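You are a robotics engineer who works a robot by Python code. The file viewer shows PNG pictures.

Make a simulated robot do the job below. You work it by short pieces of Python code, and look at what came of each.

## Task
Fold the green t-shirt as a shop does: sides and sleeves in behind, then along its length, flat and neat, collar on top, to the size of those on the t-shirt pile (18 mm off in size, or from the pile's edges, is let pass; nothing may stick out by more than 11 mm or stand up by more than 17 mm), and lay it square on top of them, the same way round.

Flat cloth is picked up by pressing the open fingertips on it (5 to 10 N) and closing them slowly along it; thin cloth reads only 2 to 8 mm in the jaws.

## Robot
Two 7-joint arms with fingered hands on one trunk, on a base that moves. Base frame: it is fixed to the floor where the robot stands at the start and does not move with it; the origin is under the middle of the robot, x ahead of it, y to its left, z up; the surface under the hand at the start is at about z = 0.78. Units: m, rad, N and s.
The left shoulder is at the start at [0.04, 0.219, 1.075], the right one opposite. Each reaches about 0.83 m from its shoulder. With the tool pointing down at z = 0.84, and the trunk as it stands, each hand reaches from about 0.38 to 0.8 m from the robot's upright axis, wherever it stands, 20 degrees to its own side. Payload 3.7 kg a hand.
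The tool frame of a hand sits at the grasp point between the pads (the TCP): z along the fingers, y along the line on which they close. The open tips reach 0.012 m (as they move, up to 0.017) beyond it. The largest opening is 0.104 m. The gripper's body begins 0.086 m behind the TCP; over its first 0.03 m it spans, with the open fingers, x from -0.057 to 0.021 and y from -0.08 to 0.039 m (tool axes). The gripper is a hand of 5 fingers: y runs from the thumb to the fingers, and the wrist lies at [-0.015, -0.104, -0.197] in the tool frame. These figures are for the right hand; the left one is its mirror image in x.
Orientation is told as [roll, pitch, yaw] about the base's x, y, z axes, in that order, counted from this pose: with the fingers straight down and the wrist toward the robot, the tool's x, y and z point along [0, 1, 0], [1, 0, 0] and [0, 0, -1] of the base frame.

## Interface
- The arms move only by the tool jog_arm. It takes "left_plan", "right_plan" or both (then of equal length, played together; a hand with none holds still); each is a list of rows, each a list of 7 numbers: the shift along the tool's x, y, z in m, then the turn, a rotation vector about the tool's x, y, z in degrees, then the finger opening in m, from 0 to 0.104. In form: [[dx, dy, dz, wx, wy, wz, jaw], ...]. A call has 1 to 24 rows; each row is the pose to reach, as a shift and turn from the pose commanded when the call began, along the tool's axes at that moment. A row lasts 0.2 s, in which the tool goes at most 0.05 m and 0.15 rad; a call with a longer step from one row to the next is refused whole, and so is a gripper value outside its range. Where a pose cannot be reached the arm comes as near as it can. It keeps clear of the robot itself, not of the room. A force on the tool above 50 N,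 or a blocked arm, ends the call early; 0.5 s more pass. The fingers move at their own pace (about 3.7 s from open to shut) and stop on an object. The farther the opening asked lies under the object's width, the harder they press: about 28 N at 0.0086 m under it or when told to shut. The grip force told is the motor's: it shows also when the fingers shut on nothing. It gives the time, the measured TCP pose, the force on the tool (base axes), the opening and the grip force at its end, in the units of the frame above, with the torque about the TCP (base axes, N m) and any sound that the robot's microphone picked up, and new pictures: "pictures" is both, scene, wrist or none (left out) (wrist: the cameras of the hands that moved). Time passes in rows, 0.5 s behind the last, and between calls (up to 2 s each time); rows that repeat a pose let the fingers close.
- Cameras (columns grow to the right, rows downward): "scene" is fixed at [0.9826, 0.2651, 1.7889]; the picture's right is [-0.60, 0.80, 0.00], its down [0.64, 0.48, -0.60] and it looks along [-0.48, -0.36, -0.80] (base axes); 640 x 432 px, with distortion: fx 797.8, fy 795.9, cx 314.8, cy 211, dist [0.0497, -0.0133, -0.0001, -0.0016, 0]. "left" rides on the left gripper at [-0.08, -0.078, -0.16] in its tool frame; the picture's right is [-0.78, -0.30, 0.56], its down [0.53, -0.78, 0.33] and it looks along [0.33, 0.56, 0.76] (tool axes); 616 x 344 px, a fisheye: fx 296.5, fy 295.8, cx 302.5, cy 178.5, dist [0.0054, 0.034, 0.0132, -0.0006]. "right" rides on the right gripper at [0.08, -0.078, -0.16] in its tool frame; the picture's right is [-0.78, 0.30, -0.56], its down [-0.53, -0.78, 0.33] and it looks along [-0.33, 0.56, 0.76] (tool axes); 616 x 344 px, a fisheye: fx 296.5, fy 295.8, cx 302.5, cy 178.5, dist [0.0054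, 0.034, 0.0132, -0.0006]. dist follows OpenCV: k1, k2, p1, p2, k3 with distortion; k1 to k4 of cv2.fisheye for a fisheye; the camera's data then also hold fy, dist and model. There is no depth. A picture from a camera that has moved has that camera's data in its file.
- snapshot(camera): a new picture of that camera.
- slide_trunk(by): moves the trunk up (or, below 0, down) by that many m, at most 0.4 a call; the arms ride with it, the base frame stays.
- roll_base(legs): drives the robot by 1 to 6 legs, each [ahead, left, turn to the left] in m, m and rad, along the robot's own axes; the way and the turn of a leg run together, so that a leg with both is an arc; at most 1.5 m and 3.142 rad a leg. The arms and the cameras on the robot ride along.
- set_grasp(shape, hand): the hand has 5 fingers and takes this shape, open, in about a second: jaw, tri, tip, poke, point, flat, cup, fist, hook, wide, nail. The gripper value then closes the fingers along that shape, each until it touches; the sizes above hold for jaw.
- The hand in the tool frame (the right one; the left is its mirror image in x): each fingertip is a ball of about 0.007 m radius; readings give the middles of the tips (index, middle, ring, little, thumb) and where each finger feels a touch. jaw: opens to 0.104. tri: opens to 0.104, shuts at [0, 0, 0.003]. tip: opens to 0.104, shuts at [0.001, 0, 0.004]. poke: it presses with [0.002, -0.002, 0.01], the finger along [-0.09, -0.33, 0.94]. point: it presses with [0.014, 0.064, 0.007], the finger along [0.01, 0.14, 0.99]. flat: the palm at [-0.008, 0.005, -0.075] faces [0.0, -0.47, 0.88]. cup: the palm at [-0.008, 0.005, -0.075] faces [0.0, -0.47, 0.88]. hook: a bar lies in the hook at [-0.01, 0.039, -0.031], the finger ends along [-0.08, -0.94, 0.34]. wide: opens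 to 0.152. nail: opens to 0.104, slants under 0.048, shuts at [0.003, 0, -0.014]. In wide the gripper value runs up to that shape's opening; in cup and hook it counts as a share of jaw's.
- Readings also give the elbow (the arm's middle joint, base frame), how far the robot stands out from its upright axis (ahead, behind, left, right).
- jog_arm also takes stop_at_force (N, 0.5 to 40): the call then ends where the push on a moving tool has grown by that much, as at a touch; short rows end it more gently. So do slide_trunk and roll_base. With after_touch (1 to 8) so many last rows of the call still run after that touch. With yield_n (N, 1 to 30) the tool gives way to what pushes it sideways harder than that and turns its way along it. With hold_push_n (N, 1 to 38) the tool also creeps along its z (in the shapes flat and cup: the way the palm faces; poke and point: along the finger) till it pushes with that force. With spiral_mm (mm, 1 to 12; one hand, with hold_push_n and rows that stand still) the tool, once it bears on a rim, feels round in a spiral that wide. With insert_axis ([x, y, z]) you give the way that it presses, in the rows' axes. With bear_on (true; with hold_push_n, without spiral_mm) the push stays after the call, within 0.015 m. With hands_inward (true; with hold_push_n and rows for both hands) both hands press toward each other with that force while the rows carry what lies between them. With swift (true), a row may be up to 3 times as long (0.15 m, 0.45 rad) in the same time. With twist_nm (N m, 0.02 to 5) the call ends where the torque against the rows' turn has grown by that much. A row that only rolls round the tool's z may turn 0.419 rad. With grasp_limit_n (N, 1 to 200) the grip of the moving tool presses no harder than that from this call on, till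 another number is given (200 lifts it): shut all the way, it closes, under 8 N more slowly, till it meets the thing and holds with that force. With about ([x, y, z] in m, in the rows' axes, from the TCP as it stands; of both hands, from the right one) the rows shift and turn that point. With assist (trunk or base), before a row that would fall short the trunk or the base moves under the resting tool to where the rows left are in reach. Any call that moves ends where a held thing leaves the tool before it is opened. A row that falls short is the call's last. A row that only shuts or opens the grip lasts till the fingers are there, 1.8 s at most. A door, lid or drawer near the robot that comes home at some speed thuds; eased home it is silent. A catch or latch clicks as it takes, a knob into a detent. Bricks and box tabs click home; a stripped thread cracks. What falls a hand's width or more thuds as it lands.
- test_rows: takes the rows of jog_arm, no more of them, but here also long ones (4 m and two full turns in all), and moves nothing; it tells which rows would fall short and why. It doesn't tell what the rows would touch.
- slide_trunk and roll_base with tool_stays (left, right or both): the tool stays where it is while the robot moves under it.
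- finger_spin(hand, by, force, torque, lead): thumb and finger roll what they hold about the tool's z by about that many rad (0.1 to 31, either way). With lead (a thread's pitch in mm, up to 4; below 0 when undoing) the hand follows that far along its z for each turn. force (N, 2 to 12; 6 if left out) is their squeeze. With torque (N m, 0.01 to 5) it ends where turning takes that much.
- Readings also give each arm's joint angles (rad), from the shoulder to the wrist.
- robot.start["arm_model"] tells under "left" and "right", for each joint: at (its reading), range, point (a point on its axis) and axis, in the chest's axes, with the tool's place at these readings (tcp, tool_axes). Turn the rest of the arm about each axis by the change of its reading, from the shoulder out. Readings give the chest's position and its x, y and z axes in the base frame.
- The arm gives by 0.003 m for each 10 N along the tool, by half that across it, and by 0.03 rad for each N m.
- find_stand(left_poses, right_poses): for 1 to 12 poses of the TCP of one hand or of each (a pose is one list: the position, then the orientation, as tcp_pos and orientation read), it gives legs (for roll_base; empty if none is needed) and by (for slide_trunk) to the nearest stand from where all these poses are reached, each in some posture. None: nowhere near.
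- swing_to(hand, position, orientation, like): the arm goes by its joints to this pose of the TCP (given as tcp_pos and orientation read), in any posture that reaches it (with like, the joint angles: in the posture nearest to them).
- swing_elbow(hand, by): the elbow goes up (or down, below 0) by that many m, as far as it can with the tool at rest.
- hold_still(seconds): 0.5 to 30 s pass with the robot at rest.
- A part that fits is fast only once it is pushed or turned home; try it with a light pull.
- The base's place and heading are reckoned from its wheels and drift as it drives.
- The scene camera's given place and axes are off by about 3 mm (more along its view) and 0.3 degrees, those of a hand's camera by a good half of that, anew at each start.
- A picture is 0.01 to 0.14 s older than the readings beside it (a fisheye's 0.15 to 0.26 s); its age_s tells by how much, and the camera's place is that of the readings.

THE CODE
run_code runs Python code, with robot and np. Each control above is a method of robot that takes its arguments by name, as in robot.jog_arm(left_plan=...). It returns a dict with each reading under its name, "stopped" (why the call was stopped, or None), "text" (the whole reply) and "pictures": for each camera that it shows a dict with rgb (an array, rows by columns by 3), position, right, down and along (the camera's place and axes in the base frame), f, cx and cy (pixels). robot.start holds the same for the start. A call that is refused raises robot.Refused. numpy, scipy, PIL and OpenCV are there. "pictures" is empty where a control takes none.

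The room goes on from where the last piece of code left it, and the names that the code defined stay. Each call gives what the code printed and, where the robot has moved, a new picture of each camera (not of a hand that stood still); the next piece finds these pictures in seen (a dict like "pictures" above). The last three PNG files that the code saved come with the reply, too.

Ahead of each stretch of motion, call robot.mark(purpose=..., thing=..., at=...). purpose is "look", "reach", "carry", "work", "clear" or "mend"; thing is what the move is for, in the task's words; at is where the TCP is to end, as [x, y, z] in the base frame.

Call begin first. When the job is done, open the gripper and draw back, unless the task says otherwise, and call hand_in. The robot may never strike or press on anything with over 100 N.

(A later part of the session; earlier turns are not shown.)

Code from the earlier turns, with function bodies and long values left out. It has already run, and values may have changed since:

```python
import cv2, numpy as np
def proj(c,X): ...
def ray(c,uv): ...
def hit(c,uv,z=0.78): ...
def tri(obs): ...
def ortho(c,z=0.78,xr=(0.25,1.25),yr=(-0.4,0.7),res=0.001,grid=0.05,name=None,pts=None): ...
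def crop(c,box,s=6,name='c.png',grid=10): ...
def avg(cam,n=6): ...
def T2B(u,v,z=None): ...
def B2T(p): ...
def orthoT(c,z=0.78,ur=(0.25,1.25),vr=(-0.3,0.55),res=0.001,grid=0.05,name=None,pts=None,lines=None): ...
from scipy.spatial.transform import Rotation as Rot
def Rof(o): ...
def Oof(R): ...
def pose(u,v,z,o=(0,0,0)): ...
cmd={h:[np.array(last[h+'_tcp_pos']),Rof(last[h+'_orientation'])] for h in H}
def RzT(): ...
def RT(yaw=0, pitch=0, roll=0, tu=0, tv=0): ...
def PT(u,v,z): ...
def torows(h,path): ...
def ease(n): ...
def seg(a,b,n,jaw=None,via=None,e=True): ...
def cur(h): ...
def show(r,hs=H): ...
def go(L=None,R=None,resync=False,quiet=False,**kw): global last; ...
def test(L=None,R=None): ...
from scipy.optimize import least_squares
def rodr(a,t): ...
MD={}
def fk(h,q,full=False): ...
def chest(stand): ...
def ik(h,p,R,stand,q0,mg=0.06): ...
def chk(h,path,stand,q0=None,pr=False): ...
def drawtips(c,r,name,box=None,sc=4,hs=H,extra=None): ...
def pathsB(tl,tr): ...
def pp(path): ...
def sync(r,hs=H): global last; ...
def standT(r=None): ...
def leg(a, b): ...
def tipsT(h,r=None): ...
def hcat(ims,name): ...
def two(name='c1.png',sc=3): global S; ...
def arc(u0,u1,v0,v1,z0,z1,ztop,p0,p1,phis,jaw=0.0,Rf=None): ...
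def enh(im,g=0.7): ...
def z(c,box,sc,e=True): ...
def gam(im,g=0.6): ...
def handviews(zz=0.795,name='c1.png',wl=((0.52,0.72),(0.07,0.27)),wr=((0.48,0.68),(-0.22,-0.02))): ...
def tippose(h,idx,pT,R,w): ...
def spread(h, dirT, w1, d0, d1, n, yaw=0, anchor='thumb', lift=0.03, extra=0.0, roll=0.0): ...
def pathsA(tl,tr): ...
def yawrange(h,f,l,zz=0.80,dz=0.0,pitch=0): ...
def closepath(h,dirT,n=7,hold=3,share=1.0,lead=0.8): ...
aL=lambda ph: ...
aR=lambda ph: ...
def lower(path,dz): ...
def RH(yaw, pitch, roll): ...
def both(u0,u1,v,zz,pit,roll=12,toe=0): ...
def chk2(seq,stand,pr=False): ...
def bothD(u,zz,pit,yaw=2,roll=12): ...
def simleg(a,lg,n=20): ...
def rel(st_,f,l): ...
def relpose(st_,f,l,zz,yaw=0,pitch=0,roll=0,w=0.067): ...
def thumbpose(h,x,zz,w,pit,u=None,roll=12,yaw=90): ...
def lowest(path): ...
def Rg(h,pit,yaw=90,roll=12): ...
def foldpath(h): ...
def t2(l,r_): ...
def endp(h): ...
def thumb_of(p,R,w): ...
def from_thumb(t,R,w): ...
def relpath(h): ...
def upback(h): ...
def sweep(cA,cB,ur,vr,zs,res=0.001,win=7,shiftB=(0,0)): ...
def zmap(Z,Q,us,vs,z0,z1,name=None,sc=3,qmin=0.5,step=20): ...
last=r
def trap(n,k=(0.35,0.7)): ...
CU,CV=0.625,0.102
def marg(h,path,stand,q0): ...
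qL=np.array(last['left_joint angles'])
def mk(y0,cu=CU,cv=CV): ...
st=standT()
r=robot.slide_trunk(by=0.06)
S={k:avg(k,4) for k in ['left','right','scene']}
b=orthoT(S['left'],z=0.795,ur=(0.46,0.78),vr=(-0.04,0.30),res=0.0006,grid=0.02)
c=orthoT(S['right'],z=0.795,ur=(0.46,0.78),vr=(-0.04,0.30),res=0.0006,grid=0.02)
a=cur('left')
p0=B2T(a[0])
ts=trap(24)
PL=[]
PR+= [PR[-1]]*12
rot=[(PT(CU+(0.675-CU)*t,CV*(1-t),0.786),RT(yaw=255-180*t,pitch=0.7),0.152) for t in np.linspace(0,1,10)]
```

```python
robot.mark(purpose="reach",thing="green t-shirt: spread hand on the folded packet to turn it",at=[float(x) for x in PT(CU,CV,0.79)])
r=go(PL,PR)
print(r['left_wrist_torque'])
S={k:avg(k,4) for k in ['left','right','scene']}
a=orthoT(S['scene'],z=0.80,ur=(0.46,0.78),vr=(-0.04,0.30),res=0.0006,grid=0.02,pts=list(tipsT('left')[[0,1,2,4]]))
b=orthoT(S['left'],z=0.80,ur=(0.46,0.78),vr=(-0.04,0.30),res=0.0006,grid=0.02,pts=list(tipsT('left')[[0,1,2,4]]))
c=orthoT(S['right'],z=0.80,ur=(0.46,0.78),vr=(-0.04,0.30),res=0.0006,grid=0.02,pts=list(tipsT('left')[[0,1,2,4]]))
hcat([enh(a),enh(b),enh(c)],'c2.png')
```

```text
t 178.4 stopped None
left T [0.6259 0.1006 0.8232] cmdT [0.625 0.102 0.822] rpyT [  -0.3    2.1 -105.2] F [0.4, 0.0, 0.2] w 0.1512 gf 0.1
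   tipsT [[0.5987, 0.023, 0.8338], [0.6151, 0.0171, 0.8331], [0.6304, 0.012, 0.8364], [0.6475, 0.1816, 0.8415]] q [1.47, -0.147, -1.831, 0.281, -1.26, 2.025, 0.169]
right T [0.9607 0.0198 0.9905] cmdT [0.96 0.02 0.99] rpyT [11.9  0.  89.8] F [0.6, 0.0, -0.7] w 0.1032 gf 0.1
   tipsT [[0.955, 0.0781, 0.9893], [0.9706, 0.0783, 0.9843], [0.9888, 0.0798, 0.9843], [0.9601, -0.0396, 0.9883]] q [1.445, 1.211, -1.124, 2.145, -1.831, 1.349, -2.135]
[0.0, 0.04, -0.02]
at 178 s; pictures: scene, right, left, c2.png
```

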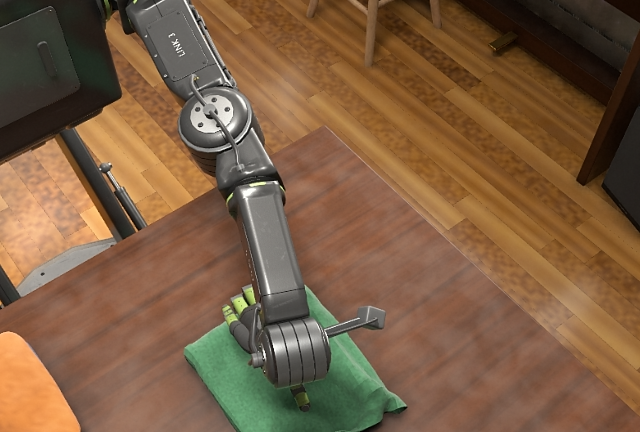

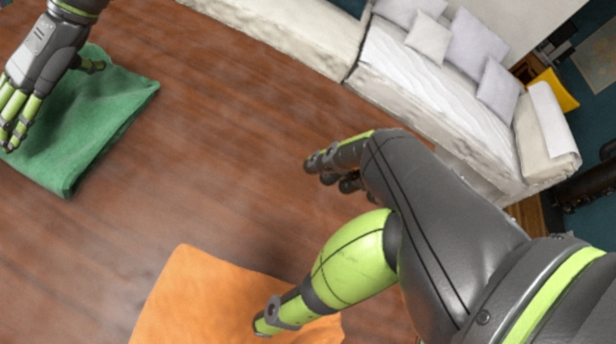

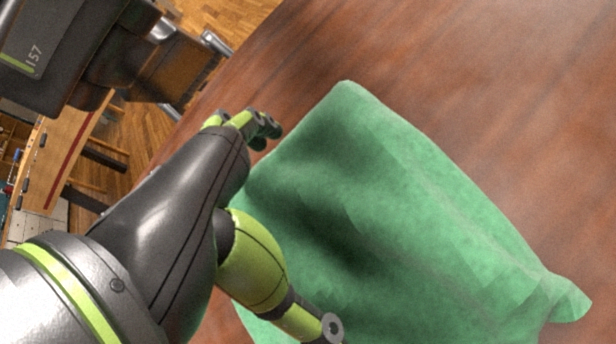

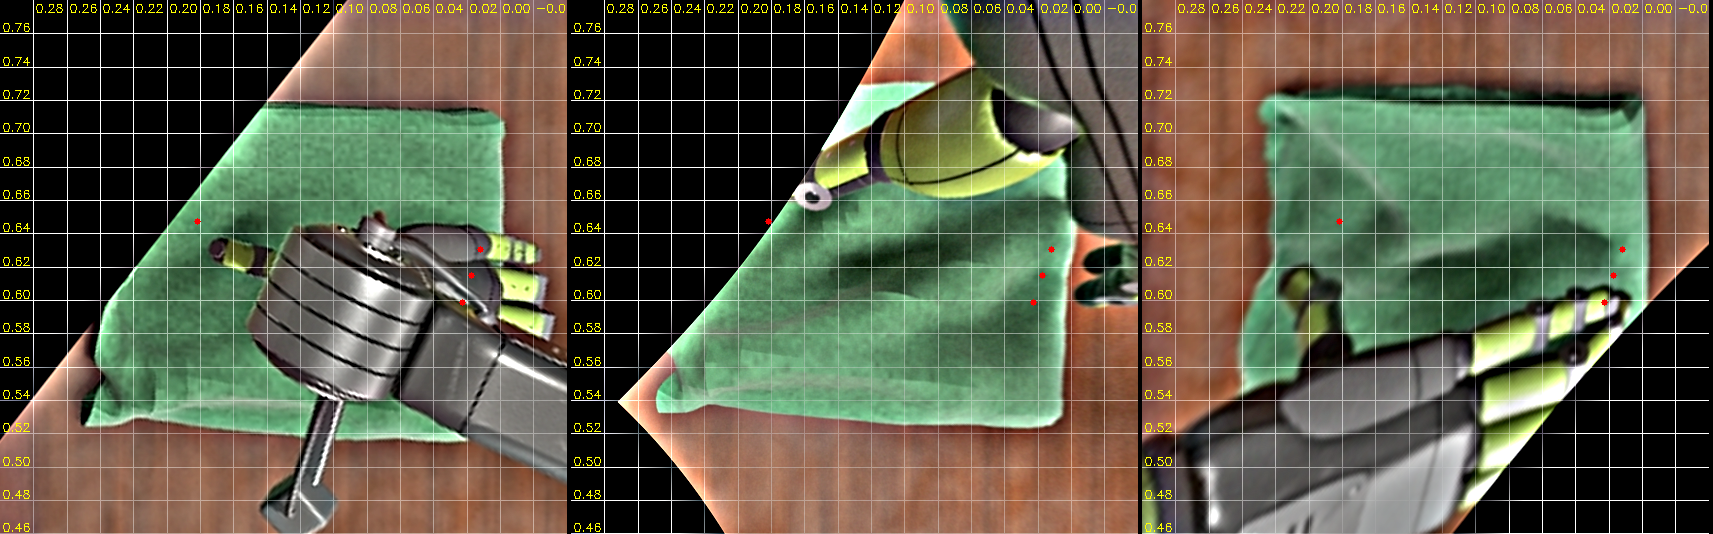

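```python
CU,CV=0.628,0.104
Rw=lambda y,p=0.7,r=0:RT(yaw=y,pitch=p,roll=r)
a=cur('left'); b=(PT(CU,CV,0.806),Rw(249),0.152)
PL=seg(a,b,3,e=False)+[(PT(CU,CV,z),Rw(249),0.152) for z in np.r_[0.801,0.797,np.arange(0.794,0.775,-0.0015)]]
r=go(PL,stop_at_force=6)
print(r['left_wrist_torque'],r['left_fingertips'])
print([k for k in r if 'touch' in k or 'feel' in k]); print(r['text'][-600:])
```

```text
t 181.6 stopped stopped in row 13 (left hand): the force on the tool changed by as much as was asked; the commanded pose now lies on the row's line, as far along as the tool got
left T [0.6328 0.0868 0.7809] cmdT [0.6328 0.0868 0.7809] rpyT [  -1.3    0.2 -115.4] F [0.0, 1.0, 5.7] w 0.1519 gf 0.1
   tipsT [[0.592, 0.0147, 0.7958], [0.6077, 0.0068, 0.7933], [0.622, -0.0009, 0.7963], [0.6682, 0.1631, 0.7969]] q [1.4, -0.178, -1.876, 0.323, -1.339, 1.981, 0.061]
right T [0.9599 0.0195 0.9891] cmdT [0.96 0.02 0.99] rpyT [11.9  0.1 89.8] F [0.5, -0.3, 0.1] w 0.1032 gf 0.1
   tipsT [[0.9541, 0.0778, 0.9878], [0.9697, 0.0779, 0.9828], [0.9879, 0.0795, 0.9828], [0.9593, -0.0399, 0.987]] q [1.442, 1.21, -1.126, 2.147, -1.834, 1.347, -2.131]
[0.21, -0.17, 0.06] [[-0.0062, 0.0826, -0.0151], [0.0114, 0.083, -0.013], [0.0275, 0.0838, -0.0164], [0.0451, 0.0751, -0.0351], [-0.0011, -0.0842, -0.0156]]
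[]
]
right_joint angles: [1.442, 1.21, -1.126, 2.147, -1.834, 1.347, -2.131]
right_elbow: [1.125, -0.5501, 1.0839]
left joints allow a turn about the tool's z of: [3.491, -2.443]
trunk travel left (down, up): [-0.329, 0.142]
robot x, y, heading: [0.5883, -0.5857, 1.314]
stands out: [0.65, 0.4, 0.28, 0.58]
chest position: [0.5861, -0.6034, 1.0935]
chest axes: [[0.2543, 0.967, 0.0174], [-0.9671, 0.2543, 0.0017], [-0.0028, -0.0173, 0.9998]]
stopped in row 13 (left hand): the force on the tool changed by as much as was asked; the commanded pose now lies on the row's line, as far along as the tool got
at 182 s; pictures: scene, left
```

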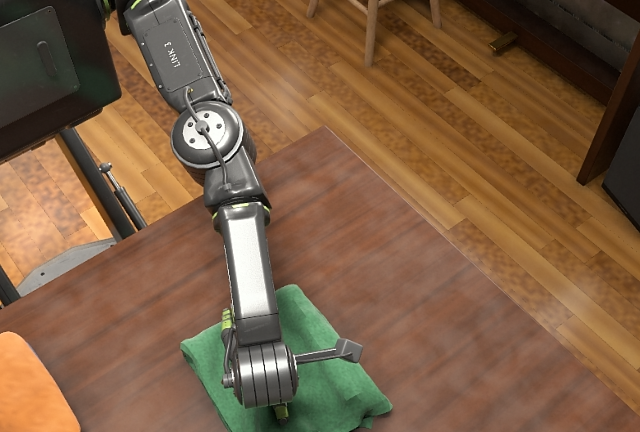

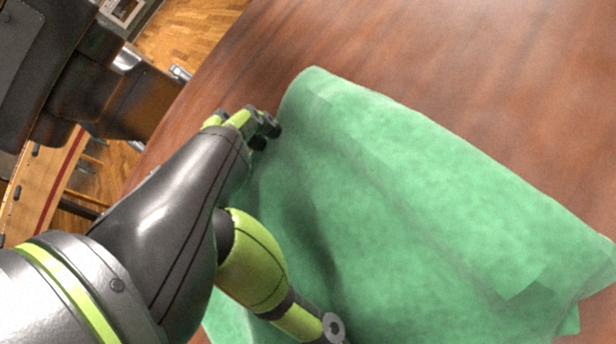

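```python
print(r['text'][:200])
def three(ur,vr,z=0.80,res=0.0006,name='c2.png',n=3,hs=('left',),cams=('scene','left','right')):
    global S
    S={k:avg(k,n) for k in ['left','right','scene']}
    pts=[p for h in hs for p in tipsT(h)[[0,1,2,4]]]
    hcat([enh(orthoT(S[k],z=z,ur=ur,vr=vr,res=res,grid=0.02,pts=pts)) for k in cams],name)
three((0.46,0.78),(-0.06,0.28))
def cop(r,h='left',F0=(0,0,0),T0=(0,0,0)):
    F=np.array(r[h+'_force'])-F0; M=np.array(r[h+'_wrist_torque'])-T0
    d=np.array([-M[1],M[0],0])/F[2]; R=Rof(r[h+'_orientation']); return np.round(R.T@d,3)
print(cop(r,F0=(0.4,0,0.2),T0=(0,0.04,-0.02)))
```

```text
t: 181.6
left_tcp_pos: [0.6338, -0.0788, 0.7809]
left_orientation: [-0.023, 0.004, -2.274]
left_force: [0.0, 1.0, 5.7]
left_wrist_torque: [0.21, -0.17, 0.06]
left_grip_width: 0.1519
left_grasp_force: 
[ 0.004 -0.054  0.   ]
at 182 s; pictures: c2.png
```

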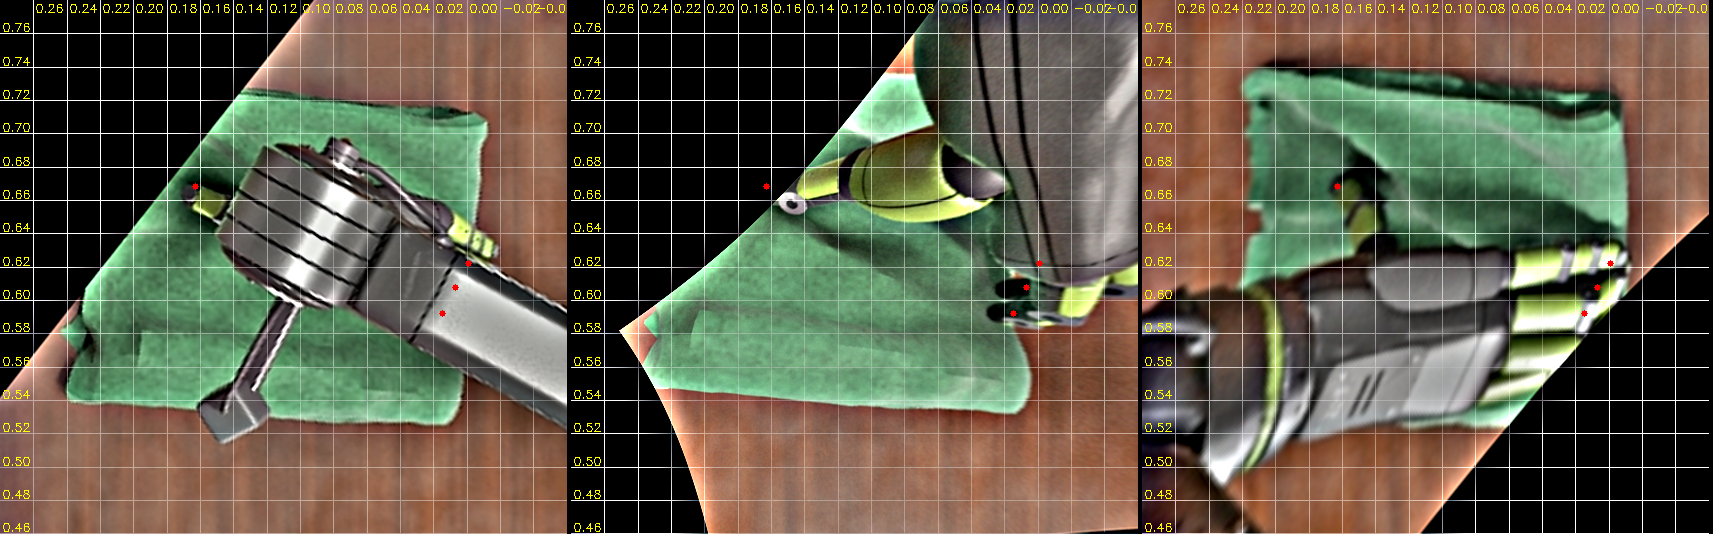

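```python
S={k:avg(k,6) for k in ['left','right','scene']}
crop(S['left'],(190,50,370,230),6,'c1.png',20)
crop(S['right'],(0,20,200,220),5,'c2.png',20)
crop(S['scene'],(170,270,410,432),6,'c3.png',20)
for k in S: print(k,np.round(proj(S[k],np.array([PT(*p) for p in tipsT('left')]))).tolist())
```

```text
left [[272.0, 129.0], [257.0, 143.0], [239.0, 152.0], [209.0, 164.0], [344.0, 361.0]]
right [[8.0, 147.0], [12.0, 157.0], [14.0, 165.0], [18.0, 165.0], [110.0, 97.0]]
scene [[260.0, 311.0], [248.0, 314.0], [236.0, 315.0], [223.0, 316.0], [279.0, 422.0]]
at 182 s; pictures: c1.png, c2.png, c3.png
```

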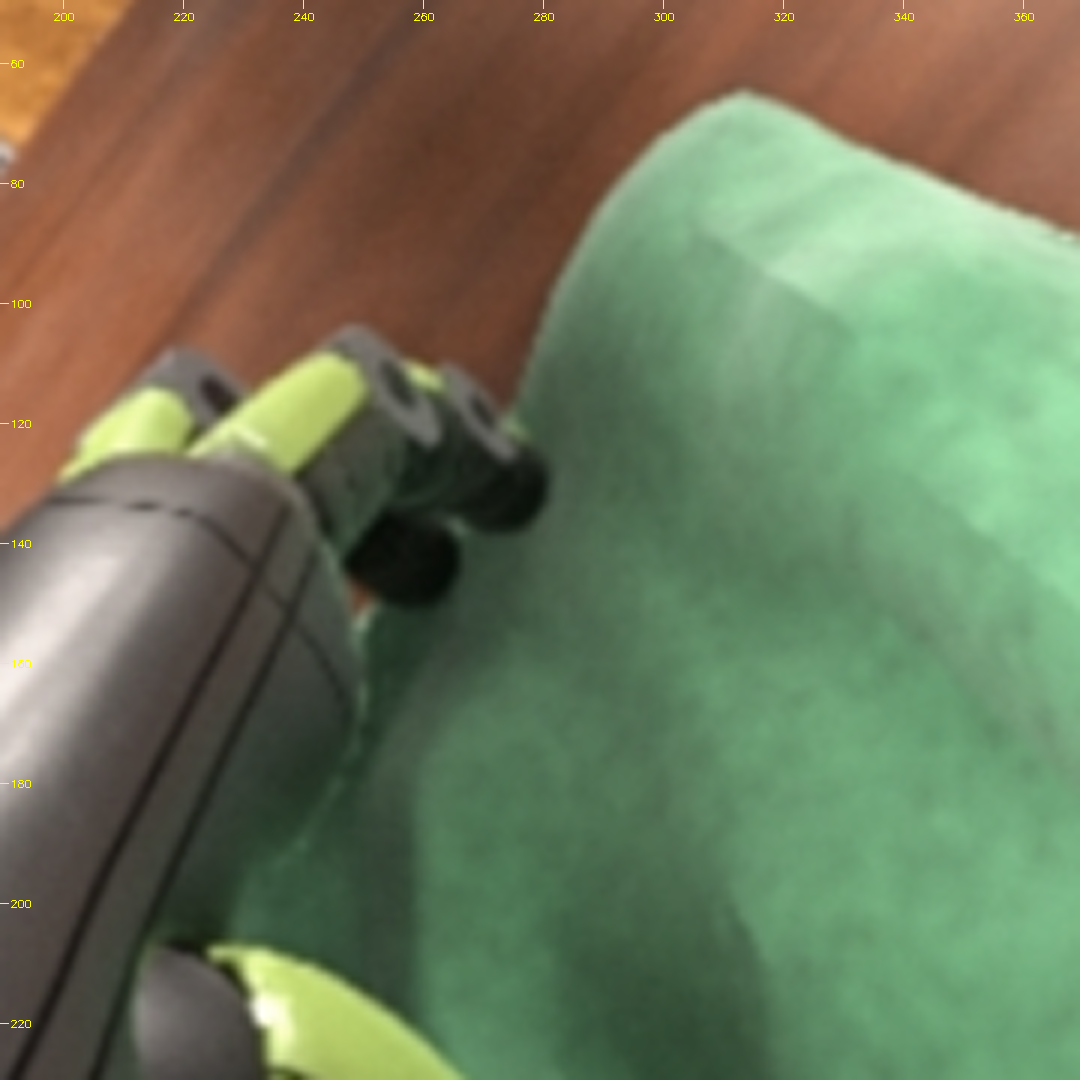

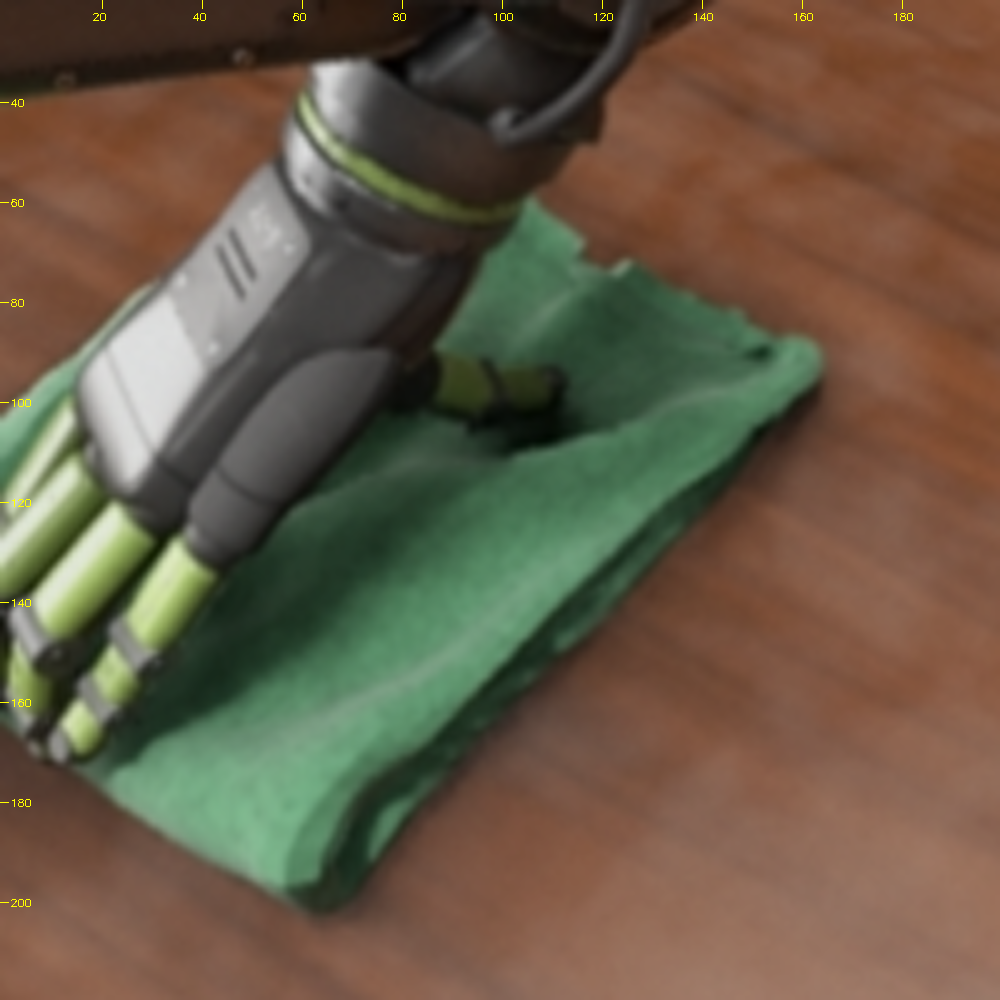

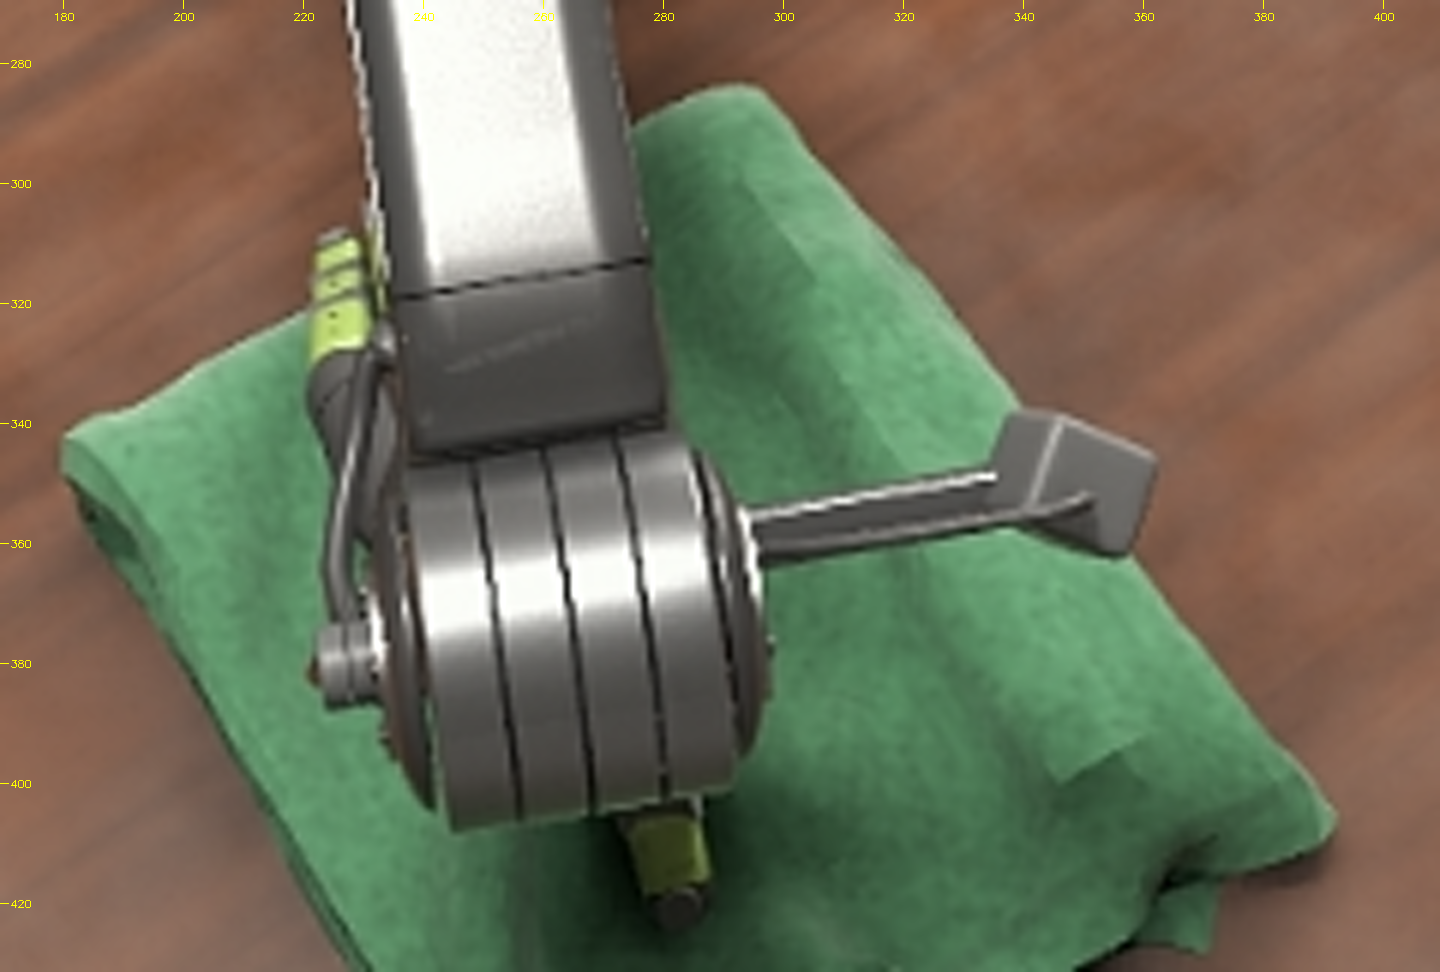

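```python
st=standT(); c,C=chest(st); q=np.array(last['left_joint angles'])
p,R=fk('left',q); print(B2T(c+C@p),B2T(np.array(last['left_tcp_pos'])),c,last['chest position'])
print(np.round(C.T,4),last['chest axes'])
print(np.degrees(Rot.from_matrix((C@R).T@Rof(last['left_orientation'])).as_rotvec()))
for pose in [(PT(0.6328,0.0868,0.7809),Rw(244.6)),(PT(0.628,0.104,0.781),Rw(249)),(PT(0.63,0.103,0.781),Rw(235)),(PT(0.63,0.103,0.781),Rw(220)),(PT(0.63,0.103,0.781),Rw(200))]:
    qq,e=ik('left',*pose,st,q,mg=0.02); print(np.round(qq,2),round(e*1000,1))
```

```text
[0.63771098 0.11773566 0.78107805] [0.63275122 0.08682033 0.7809    ] [ 0.58497976 -0.60188753  1.0935    ] [0.5861, -0.6034, 1.0935]
[[ 2.540e-01  9.671e-01  1.730e-02]
 [-9.672e-01  2.540e-01  9.000e-04]
 [-3.500e-03 -1.700e-02  9.998e-01]] [[0.2543, 0.967, 0.0174], [-0.9671, 0.2543, 0.0017], [-0.0028, -0.0173, 0.9998]]
[ 0.82821556 -0.49561441 -0.04397398]
[ 1.45  0.06 -1.83  0.83 -1.28  1.89  0.34] 0.0
[ 1.43  0.   -1.82  0.66 -1.28  1.92  0.29] 0.0
[ 1.45  0.   -1.87  0.74 -1.35  1.91  0.13] 0.0
[ 1.48  0.02 -1.91  0.86 -1.44  1.89 -0.04] 0.0
[ 1.53  0.05 -1.97  1.04 -1.56  1.82 -0.25] 0.0
at 182 s; pictures: none, as the robot has not moved
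```

```python
def chkfk(h,q,T,st):
    c,C=chest(st); p,R,pts=fk(h,np.array(q),True); print(h,np.round(B2T(c+C@p)-np.array(T),4),'elbow',np.round(c+C@pts[3],3))
st=standT()
chkfk('left',[1.67,0.572,-1.473,1.555,-1.888,1.258,-2.035],(0.6304,0.1529,0.9814),st)
chkfk('left',[1.47,-0.147,-1.831,0.281,-1.26,2.025,0.169],(0.6259,0.1006,0.8232),st)
chkfk('left',last['left_joint angles'],B2T(np.array(last['left_tcp_pos'])),st); print(last['left_elbow'])
chkfk('right',last['right_joint angles'],B2T(np.array(last['right_tcp_pos'])),st); print(last['right_elbow'])
s0=(0.6176,-0.4124,89.6,-0.045)
chkfk('left',[1.531,0.0,-1.408,0.298,-1.62,1.388,-2.738],(0.5442,0.2162,0.8147),s0)
chkfk('left',[1.852,0.744,-1.314,2.354,-1.96,1.588,-1.494],(0.5452,-0.0292,1.0019),s0)
print(robot.start['arm_model']['left'])
```

```text
left [-0.0019 -0.0006  0.0016] elbow [ 0.307 -0.183  1.121]
left [0.0019 0.0315 0.0007] elbow [ 0.529 -0.207  1.055]
left [0.005  0.0309 0.0002] elbow [ 0.536 -0.215  1.033]
[0.5369, -0.2161, 1.033]
right [ 0.0004 -0.0004  0.0003] elbow [ 1.124 -0.55   1.084]
[1.125, -0.5501, 1.0839]
left [-0.0012  0.0068  0.0071] elbow [ 0.393 -0.158  1.021]
left [-0.0028  0.0027 -0.002 ] elbow [ 0.159 -0.179  1.103]
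{'at': [1.62979, 0.51662, -1.23849, 1.7277, -2.06036, 1.66714, -2.03628], 'range': [[-1.15192, 2.96706], [-0.40143, 2.56563], [-2.56563, 2.56563], [0.03491, 2.51327], [-2.86234, 2.86234], [-2.00713, 2.00713], [-3.00197, 3.00197]], 'point': [[0.0586, 0.1516, -0.0029], [0.0586, 0.2202, -0.003], [0.1412, 0.2672, 0.0004], [0.3432, 0.3604, 0.0153], [0.391, 0.2843, 0.0486], [0.453, 0.1074, 0.1156], [0.4849, 0.1076, 0.0708]], 'axis': [[0.0, -1.0, 0.0009], [-0.0417, 0.0009, 0.9991], [-0.8688, -0.4939, -0.0358], [0.2004, -0.2845, -0.9375], [-0.3115, 0.8887, -0.3363], [0.7255, 0.451, 0.5198], [-0.5809, -0.0037, 0.814]], 'slides': [False, False, False, False, False, False, False], 'tcp': [0.5523, 0.0931, -0.0844], 'tool_axes': [[-0.0041, 1.0, 0.0016], [0.9997, 0.0042, -0.026], [-0.026, 0.0015, -0.9997]]}
at 182 s; pictures: none, as the robot has not moved
```

```python
tr=robot.test_rows(left_plan=[[0,0,0,0,0,0,0.152]]); print(tr['text'])
import re,ast
tp=np.array(ast.literal_eval(re.search(r'\[\[.*\]\]',tr['text']).group(0))); print(np.round(B2T(tp),4)); print(np.round(tipsT('left'),4))
data=[([1.67,0.572,-1.473,1.555,-1.888,1.258,-2.035],(0.6304,0.1529,0.9814),st),
([1.47,-0.147,-1.831,0.281,-1.26,2.025,0.169],(0.6259,0.1006,0.8232),st),
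(last['left_joint angles'],B2T(np.array(last['left_tcp_pos'])),st),
([1.531,0.0,-1.408,0.298,-1.62,1.388,-2.738],(0.5442,0.2162,0.8147),s0),
([1.852,0.744,-1.314,2.354,-1.96,1.588,-1.494],(0.5452,-0.0292,1.0019),s0),
([1.525,0.246,-1.426,0.824,-1.667,1.368,-2.459],(0.5423,0.1954,0.8308),s0)]
pt0=MD['left']['pt'].copy()
def res(x):
    MD['left']['pt']=pt0.copy(); MD['left']['pt'][6]=pt0[6]+x[:3]; out=[]
    for q,T,s_ in data:
        c,C=chest(s_); out+=list(B2T(c+C@fk('left',np.array(q))[0])-np.array(T))
    return np.r_[out,0.01*x]
so=least_squares(res,np.zeros(3)); print(so.x,np.round(res(so.x)[:-3].reshape(-1,3),4))
```

```text
every row is in reach
left fingertips at the last pose, as now bent (base frame): [[0.576, -0.14, 0.795], [0.589, -0.15, 0.792], [0.601, -0.162, 0.796], [0.621, -0.166, 0.813], [0.687, -0.015, 0.791]]
[[ 5.926e-01  1.280e-02  7.950e-01]
 [ 6.078e-01  6.500e-03  7.920e-01]
 [ 6.224e-01 -2.000e-03  7.960e-01]
 [ 6.428e-01 -7.000e-04  8.130e-01]
 [ 6.678e-01  1.622e-01  7.910e-01]]
[[ 5.920e-01  1.470e-02  7.958e-01]
 [ 6.077e-01  6.800e-03  7.933e-01]
 [ 6.220e-01 -9.000e-04  7.963e-01]
 [ 6.420e-01 -8.000e-04  8.147e-01]
 [ 6.682e-01  1.631e-01  7.969e-01]]
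[-0.00949582  0.00346078 -0.00675858] [[-0.0019 -0.0006  0.0016]
 [ 0.001   0.0138  0.0132]
 [ 0.0025  0.0141  0.0126]
 [ 0.0069  0.0081  0.0087]
 [-0.0086  0.0052 -0.0005]
 [ 0.0031  0.006   0.0075]]
at 182 s; pictures: scene
```

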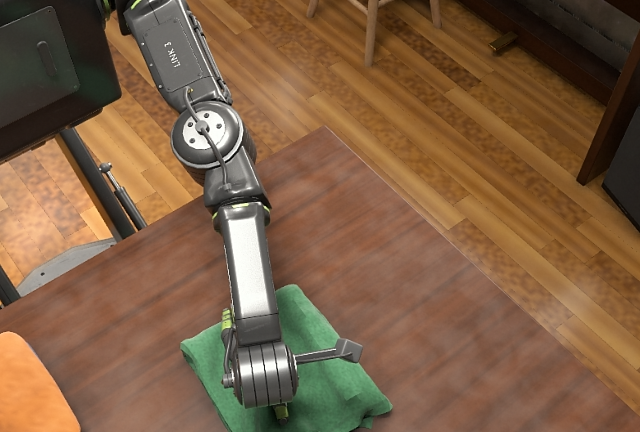

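```python
MD['left']['pt']=pt0.copy()
# recover commanded pose from the test's fingertips
def kabsch(A,B):
    a,b=A.mean(0),B.mean(0); U,_,Vt=np.linalg.svd((B-b).T@(A-a)); D=np.diag([1,1,np.linalg.det(U@Vt)]); R=U@D@Vt; return b-R@a,R
pc,Rc=kabsch(np.array(last['left_fingertips']),tp); print(B2T(pc),np.degrees(Oof(RzT().T@Rc)))
def tt(L=None,R=None):
    args={}
    if L: args['left_plan']=torows('left',L)
    if R: args['right_plan']=torows('right',R)
    return robot.test_rows(**args)['text'].split('\n')[0][:330]
for y in (249,235,225,215,200):
    for cv in (0.103,0.125):
        print(y,cv,tt([(PT(0.632,0.087,0.815),Rw(243),0.152),(PT(0.63,cv,0.815),Rw(y),0.152),(PT(0.63,cv,0.795),Rw(y),0.152),(PT(0.63,cv,0.775),Rw(y),0.152)]))
```

```text
[0.63245907 0.08554017 0.77754151] [  -1.62765433   -1.51229333 -115.07914795]
249 0.103 left hand would fall short: row 4 (row 4: joint 3 at its end (1 is at the shoulder); short by 0.011 m and 0.0 rad; the last pose is in reach with the trunk moved by -0.05 m; with assist the robot looks for a place from which the rows are in reach)
249 0.125 left hand would fall short: row 2, 3, 4 (row 2: joint 3, 6 at its end (1 is at the shoulder); short by 0.019 m and 0.052 rad; no clear posture reaches the last pose from here; it does with the base 0.1 m ahead and 0.0 to the left; it does with the tool turned by [0.419, -0.297, 0.0] rad about the base axes; with assist the robot
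235 0.103 every row is in reach
235 0.125 left hand would fall short: row 2, 3, 4 (row 2: joint 6 at its end (1 is at the shoulder); short by 0.015 m and 0.052 rad; no clear posture reaches the last pose from here; it does with the base 0.1 m ahead and 0.0 to the left; it does with the tool turned by [0.332, -0.401, 0.0] rad about the base axes; with assist the robot lo
225 0.103 every row is in reach
225 0.125 left hand would fall short: row 2, 3, 4 (row 2: joint 6 at its end (1 is at the shoulder); short by 0.004 m and 0.017 rad; the last pose is in reach with the trunk moved by -0.05 m; with assist the robot looks for a place from which the rows are in reach)
215 0.103 every row is in reach
215 0.125 every row is in reach
200 0.103 every row is in reach
200 0.125 every row is in reach
at 182 s; pictures: scene
```

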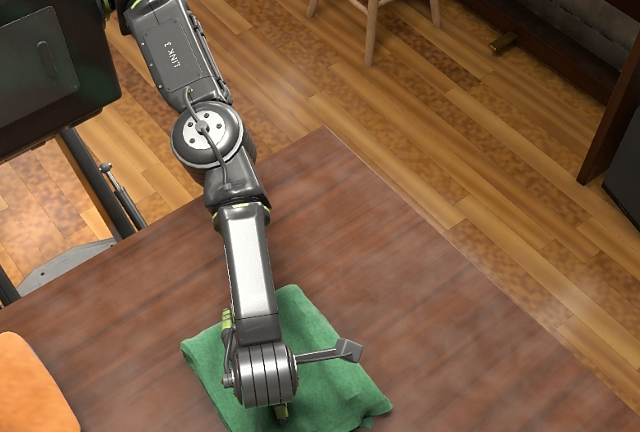

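```python
cmd['left']=[pc.copy(),RT(yaw=244.8,pitch=-1.0,roll=-1.4)]
CU,CV=0.632,0.104
rotp=[(PT(CU+(0.68-CU)*t*t,CV-(CV-0.0)*t,0.783),Rw(225-176*t),0.152) for t in np.linspace(0,1,12)]
PL=[(PT(0.6325,0.0855,0.787),RT(yaw=244.8,pitch=-0.5,roll=-1),0.152),(PT(0.6325,0.086,0.800),Rw(244.5,0),0.152),(PT(0.6325,0.088,0.812),Rw(242,0),0.152),(PT(0.632,0.094,0.818),Rw(236,0),0.152),(PT(0.632,0.101,0.818),Rw(229,0),0.152),(PT(CU,CV,0.814),Rw(225,0),0.152)]
print(tt(PL+rotp))
robot.mark(purpose="mend",thing="green t-shirt: set the spread hand further inside the fold",at=[float(x) for x in PT(CU,CV,0.783)])
r=go(PL); print(r['left_wrist_torque'])
three((0.46,0.78),(-0.06,0.28))
```

```text
every row is in reach
t 184.1 stopped None
left T [0.6323 0.1045 0.8134] cmdT [0.632 0.104 0.814] rpyT [   0.     0.3 -135. ] F [0.6, -0.3, 0.1] w 0.1515 gf 0.0
   tipsT [[0.5702, 0.0504, 0.8278], [0.5816, 0.0377, 0.826], [0.5924, 0.0257, 0.8294], [0.6908, 0.163, 0.8293]] q [1.48, -0.173, -1.916, 0.422, -1.428, 1.995, -0.223]
right T [0.96   0.0195 0.9893] cmdT [0.96 0.02 0.99] rpyT [11.9  0.  89.8] F [0.5, 0.0, -0.2] w 0.1032 gf 0.1
   tipsT [[0.9542, 0.0778, 0.9881], [0.9698, 0.078, 0.9831], [0.988, 0.0795, 0.9831], [0.9594, -0.0399, 0.9871]] q [1.443, 1.21, -1.126, 2.149, -1.834, 1.349, -2.131]
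[0.03, 0.07, -0.03]
at 184 s; pictures: scene, left, c2.png
```

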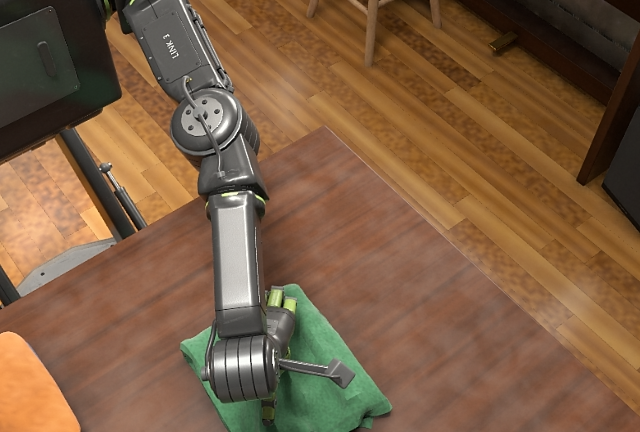

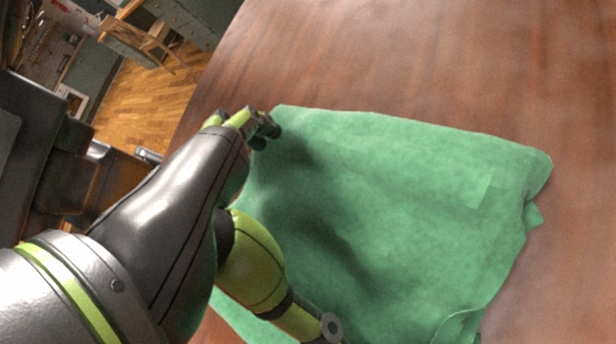

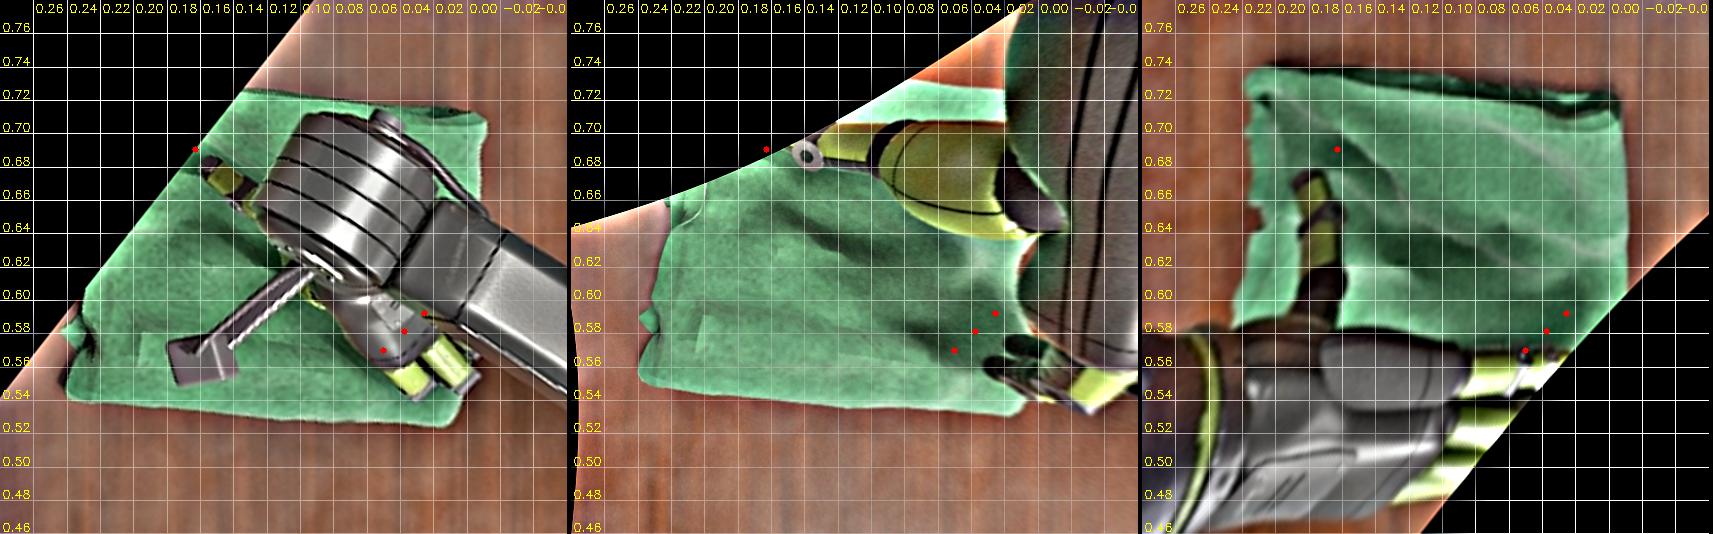

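```python
PL=[(PT(CU,CV,z),Rw(225,-0.2),0.152) for z in np.r_[0.808,0.803,0.798,0.794,np.arange(0.791,0.773,-0.0015)]]
robot.mark(purpose="reach",thing="green t-shirt: spread hand on the folded packet to turn it",at=[float(x) for x in PT(CU,CV,0.783)])
r=go(PL,stop_at_force=7)
print(r['left_wrist_torque'],r['left_fingertips'],cop(r,F0=(0.6,-0.3,0.1),T0=(0.03,0.07,-0.03)))
def getcmd(h,j):
    tr=robot.test_rows(**{h+'_plan':[[0,0,0,0,0,0,j]]})
    m=re.search(h+r' fingertips.*?(\[\[.*?\]\])',tr['text'])
    tp=np.array(ast.literal_eval(m.group(1))); pc,Rc=kabsch(np.array(last[h+'_fingertips']),tp)
    print(tr['text'][:40],np.round(B2T(pc),4),np.round(np.degrees(Oof(RzT().T@Rc)),1)); return pc,Rc
pc,Rc=getcmd('left',0.152)
```

```text
t 187.5 stopped stopped in row 14 (left hand): the force on the tool changed by as much as was asked; the commanded pose now lies on the row's line, as far along as the tool got
left T [0.6313 0.1025 0.7839] cmdT [0.6313 0.1025 0.7839] rpyT [   0.    0. -135.] F [1.0, 0.5, 4.5] w 0.1512 gf 0.1
   tipsT [[0.5696, 0.0492, 0.798], [0.5807, 0.0357, 0.7969], [0.5915, 0.0238, 0.8003], [0.6909, 0.161, 0.7987]] q [1.414, -0.216, -1.939, 0.321, -1.454, 1.958, -0.272]
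right T [0.9603 0.0192 0.9879] cmdT [0.96 0.02 0.99] rpyT [11.9  0.  89.8] F [0.4, -0.1, 0.0] w 0.1032 gf 0.0
   tipsT [[0.9545, 0.0775, 0.9867], [0.9701, 0.0776, 0.9817], [0.9883, 0.0792, 0.9817], [0.9597, -0.0402, 0.9857]] q [1.44, 1.211, -1.127, 2.149, -1.838, 1.346, -2.131]
[-0.07, 0.14, -0.04] [[-0.006, 0.0813, -0.0141], [0.0114, 0.083, -0.013], [0.0275, 0.0838, -0.0164], [0.0451, 0.0751, -0.0351], [0.0008, -0.0835, -0.0148]] [0.012 0.025 0.   ]
every row is in reach
left fingertips at [0.6315 0.104  0.7822] [   0.    -0.6 -134.8]
at 188 s; pictures: scene, left
```

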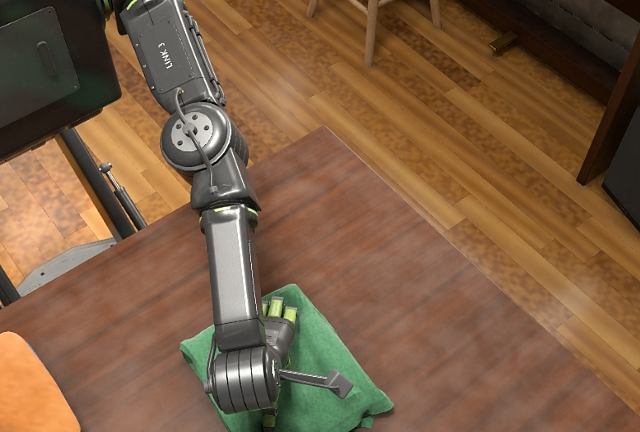

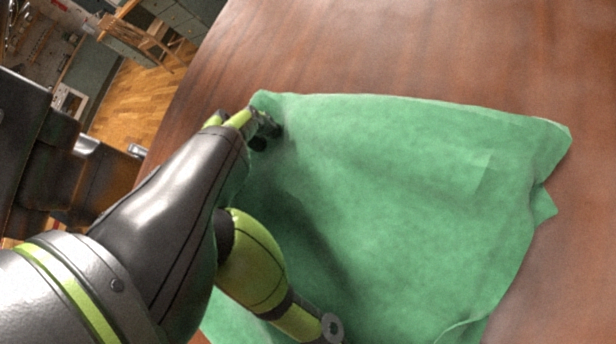

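```python
cmd['left']=[pc.copy(),Rw(225.1,-0.45)]
Z0=pc[2]
def rotpose(t,z): return (PT(CU+(0.68-CU)*t*t,CV-(CV-0.0)*t,z),Rw(225-176*t,-0.45),0.152)
PL=[rotpose(0,Z0-0.001)]+[rotpose(t*50/176,Z0-0.001) for t in trap(10)]
robot.mark(purpose="work",thing="green t-shirt: turn the folded packet half a turn on the table",at=[float(x) for x in rotpose(1,Z0)[0]])
r=go(PL,hold_push_n=8)
print(r['left_wrist_torque'],r['left_fingertips'],cop(r,F0=(0.6,-0.3,0.1),T0=(0.03,0.07,-0.03)))
three((0.44,0.84),(-0.10,0.30),res=0.0007)
```

```text
t 191.3 stopped None
left T [0.6355 0.0748 0.7827] cmdT [0.6355 0.0748 0.7827] rpyT [  0.3  -0.3 175.4] F [0.4, -0.5, 8.2] w 0.1519 gf 0.0
   tipsT [[0.5551, 0.0874, 0.7972], [0.5522, 0.0707, 0.7971], [0.5499, 0.0542, 0.7997], [0.7188, 0.0674, 0.7971]] q [1.58, 0.054, -2.023, 1.248, -1.688, 1.737, -0.466]
right T [0.9601 0.0189 0.9881] cmdT [0.96 0.02 0.99] rpyT [11.9  0.  89.8] F [0.7, -0.1, -0.2] w 0.1032 gf 0.0
   tipsT [[0.9544, 0.0772, 0.9869], [0.97, 0.0774, 0.9819], [0.9882, 0.0789, 0.9819], [0.9595, -0.0405, 0.9859]] q [1.438, 1.211, -1.127, 2.147, -1.838, 1.344, -2.133]
[0.03, 0.17, 0.24] [[-0.006, 0.0813, -0.0141], [0.0109, 0.0828, -0.0139], [0.0275, 0.0838, -0.0164], [0.0447, 0.0761, -0.0361], [0.0008, -0.0835, -0.0148]] [0.004 0.012 0.   ]
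at 192 s; pictures: scene, left, c2.png
```

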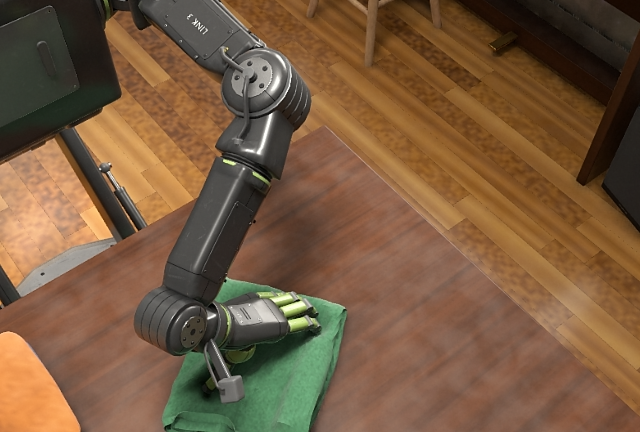

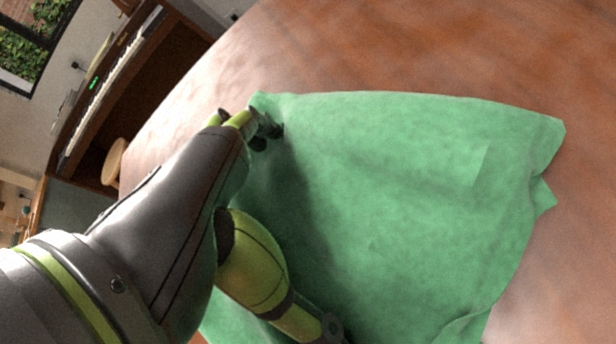

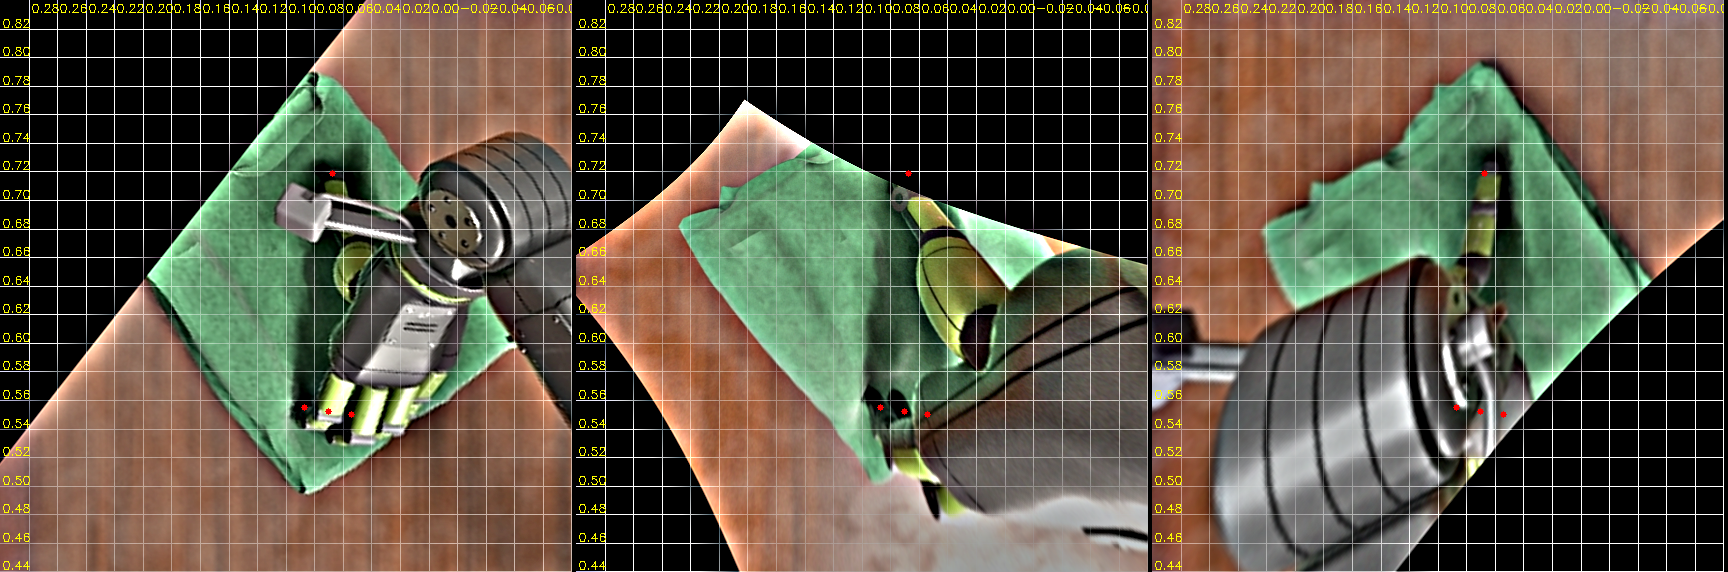

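```python
Z0=cmd['left'][0][2]; t0=50/176
PL=[rotpose(t0+(1-t0)*t,Z0) for t in trap(20)]
print(tt(PL))
r=go(PL,hold_push_n=8,bear_on=True)
print(r['left_wrist_torque'],r['left_fingertips'],cop(r,F0=(0.6,-0.3,0.1),T0=(0.03,0.07,-0.03)))
three((0.52,0.84),(-0.2,0.16),res=0.0006)
```

```text
every row is in reach
t 196.4 stopped None
left T [0.6823 0.0015 0.7829] cmdT [0.6823 0.0015 0.7829] rpyT [-0.1 -1.  49.5] F [0.4, 1.3, 7.9] w 0.1519 gf 0.1
   tipsT [[0.7394, 0.0592, 0.7985], [0.7278, 0.0709, 0.7977], [0.7155, 0.0829, 0.8008], [0.6272, -0.0617, 0.7962]] q [1.866, 0.424, -2.374, 2.026, -2.546, 0.557, -1.595]
right T [0.9603 0.0191 0.988 ] cmdT [0.96 0.02 0.99] rpyT [11.9  0.  89.8] F [0.8, -0.1, -0.2] w 0.1032 gf 0.1
   tipsT [[0.9545, 0.0774, 0.9868], [0.9701, 0.0775, 0.9818], [0.9883, 0.0791, 0.9818], [0.9597, -0.0403, 0.9858]] q [1.438, 1.213, -1.127, 2.145, -1.836, 1.342, -2.135]
[0.1, -0.08, 0.2] [[-0.006, 0.0813, -0.0141], [0.0104, 0.0826, -0.0133], [0.0275, 0.0838, -0.0164], [0.0446, 0.0768, -0.0366], [0.0008, -0.0835, -0.0148]] [-0.004  0.021  0.   ]
at 197 s; pictures: scene, left, c2.png
```

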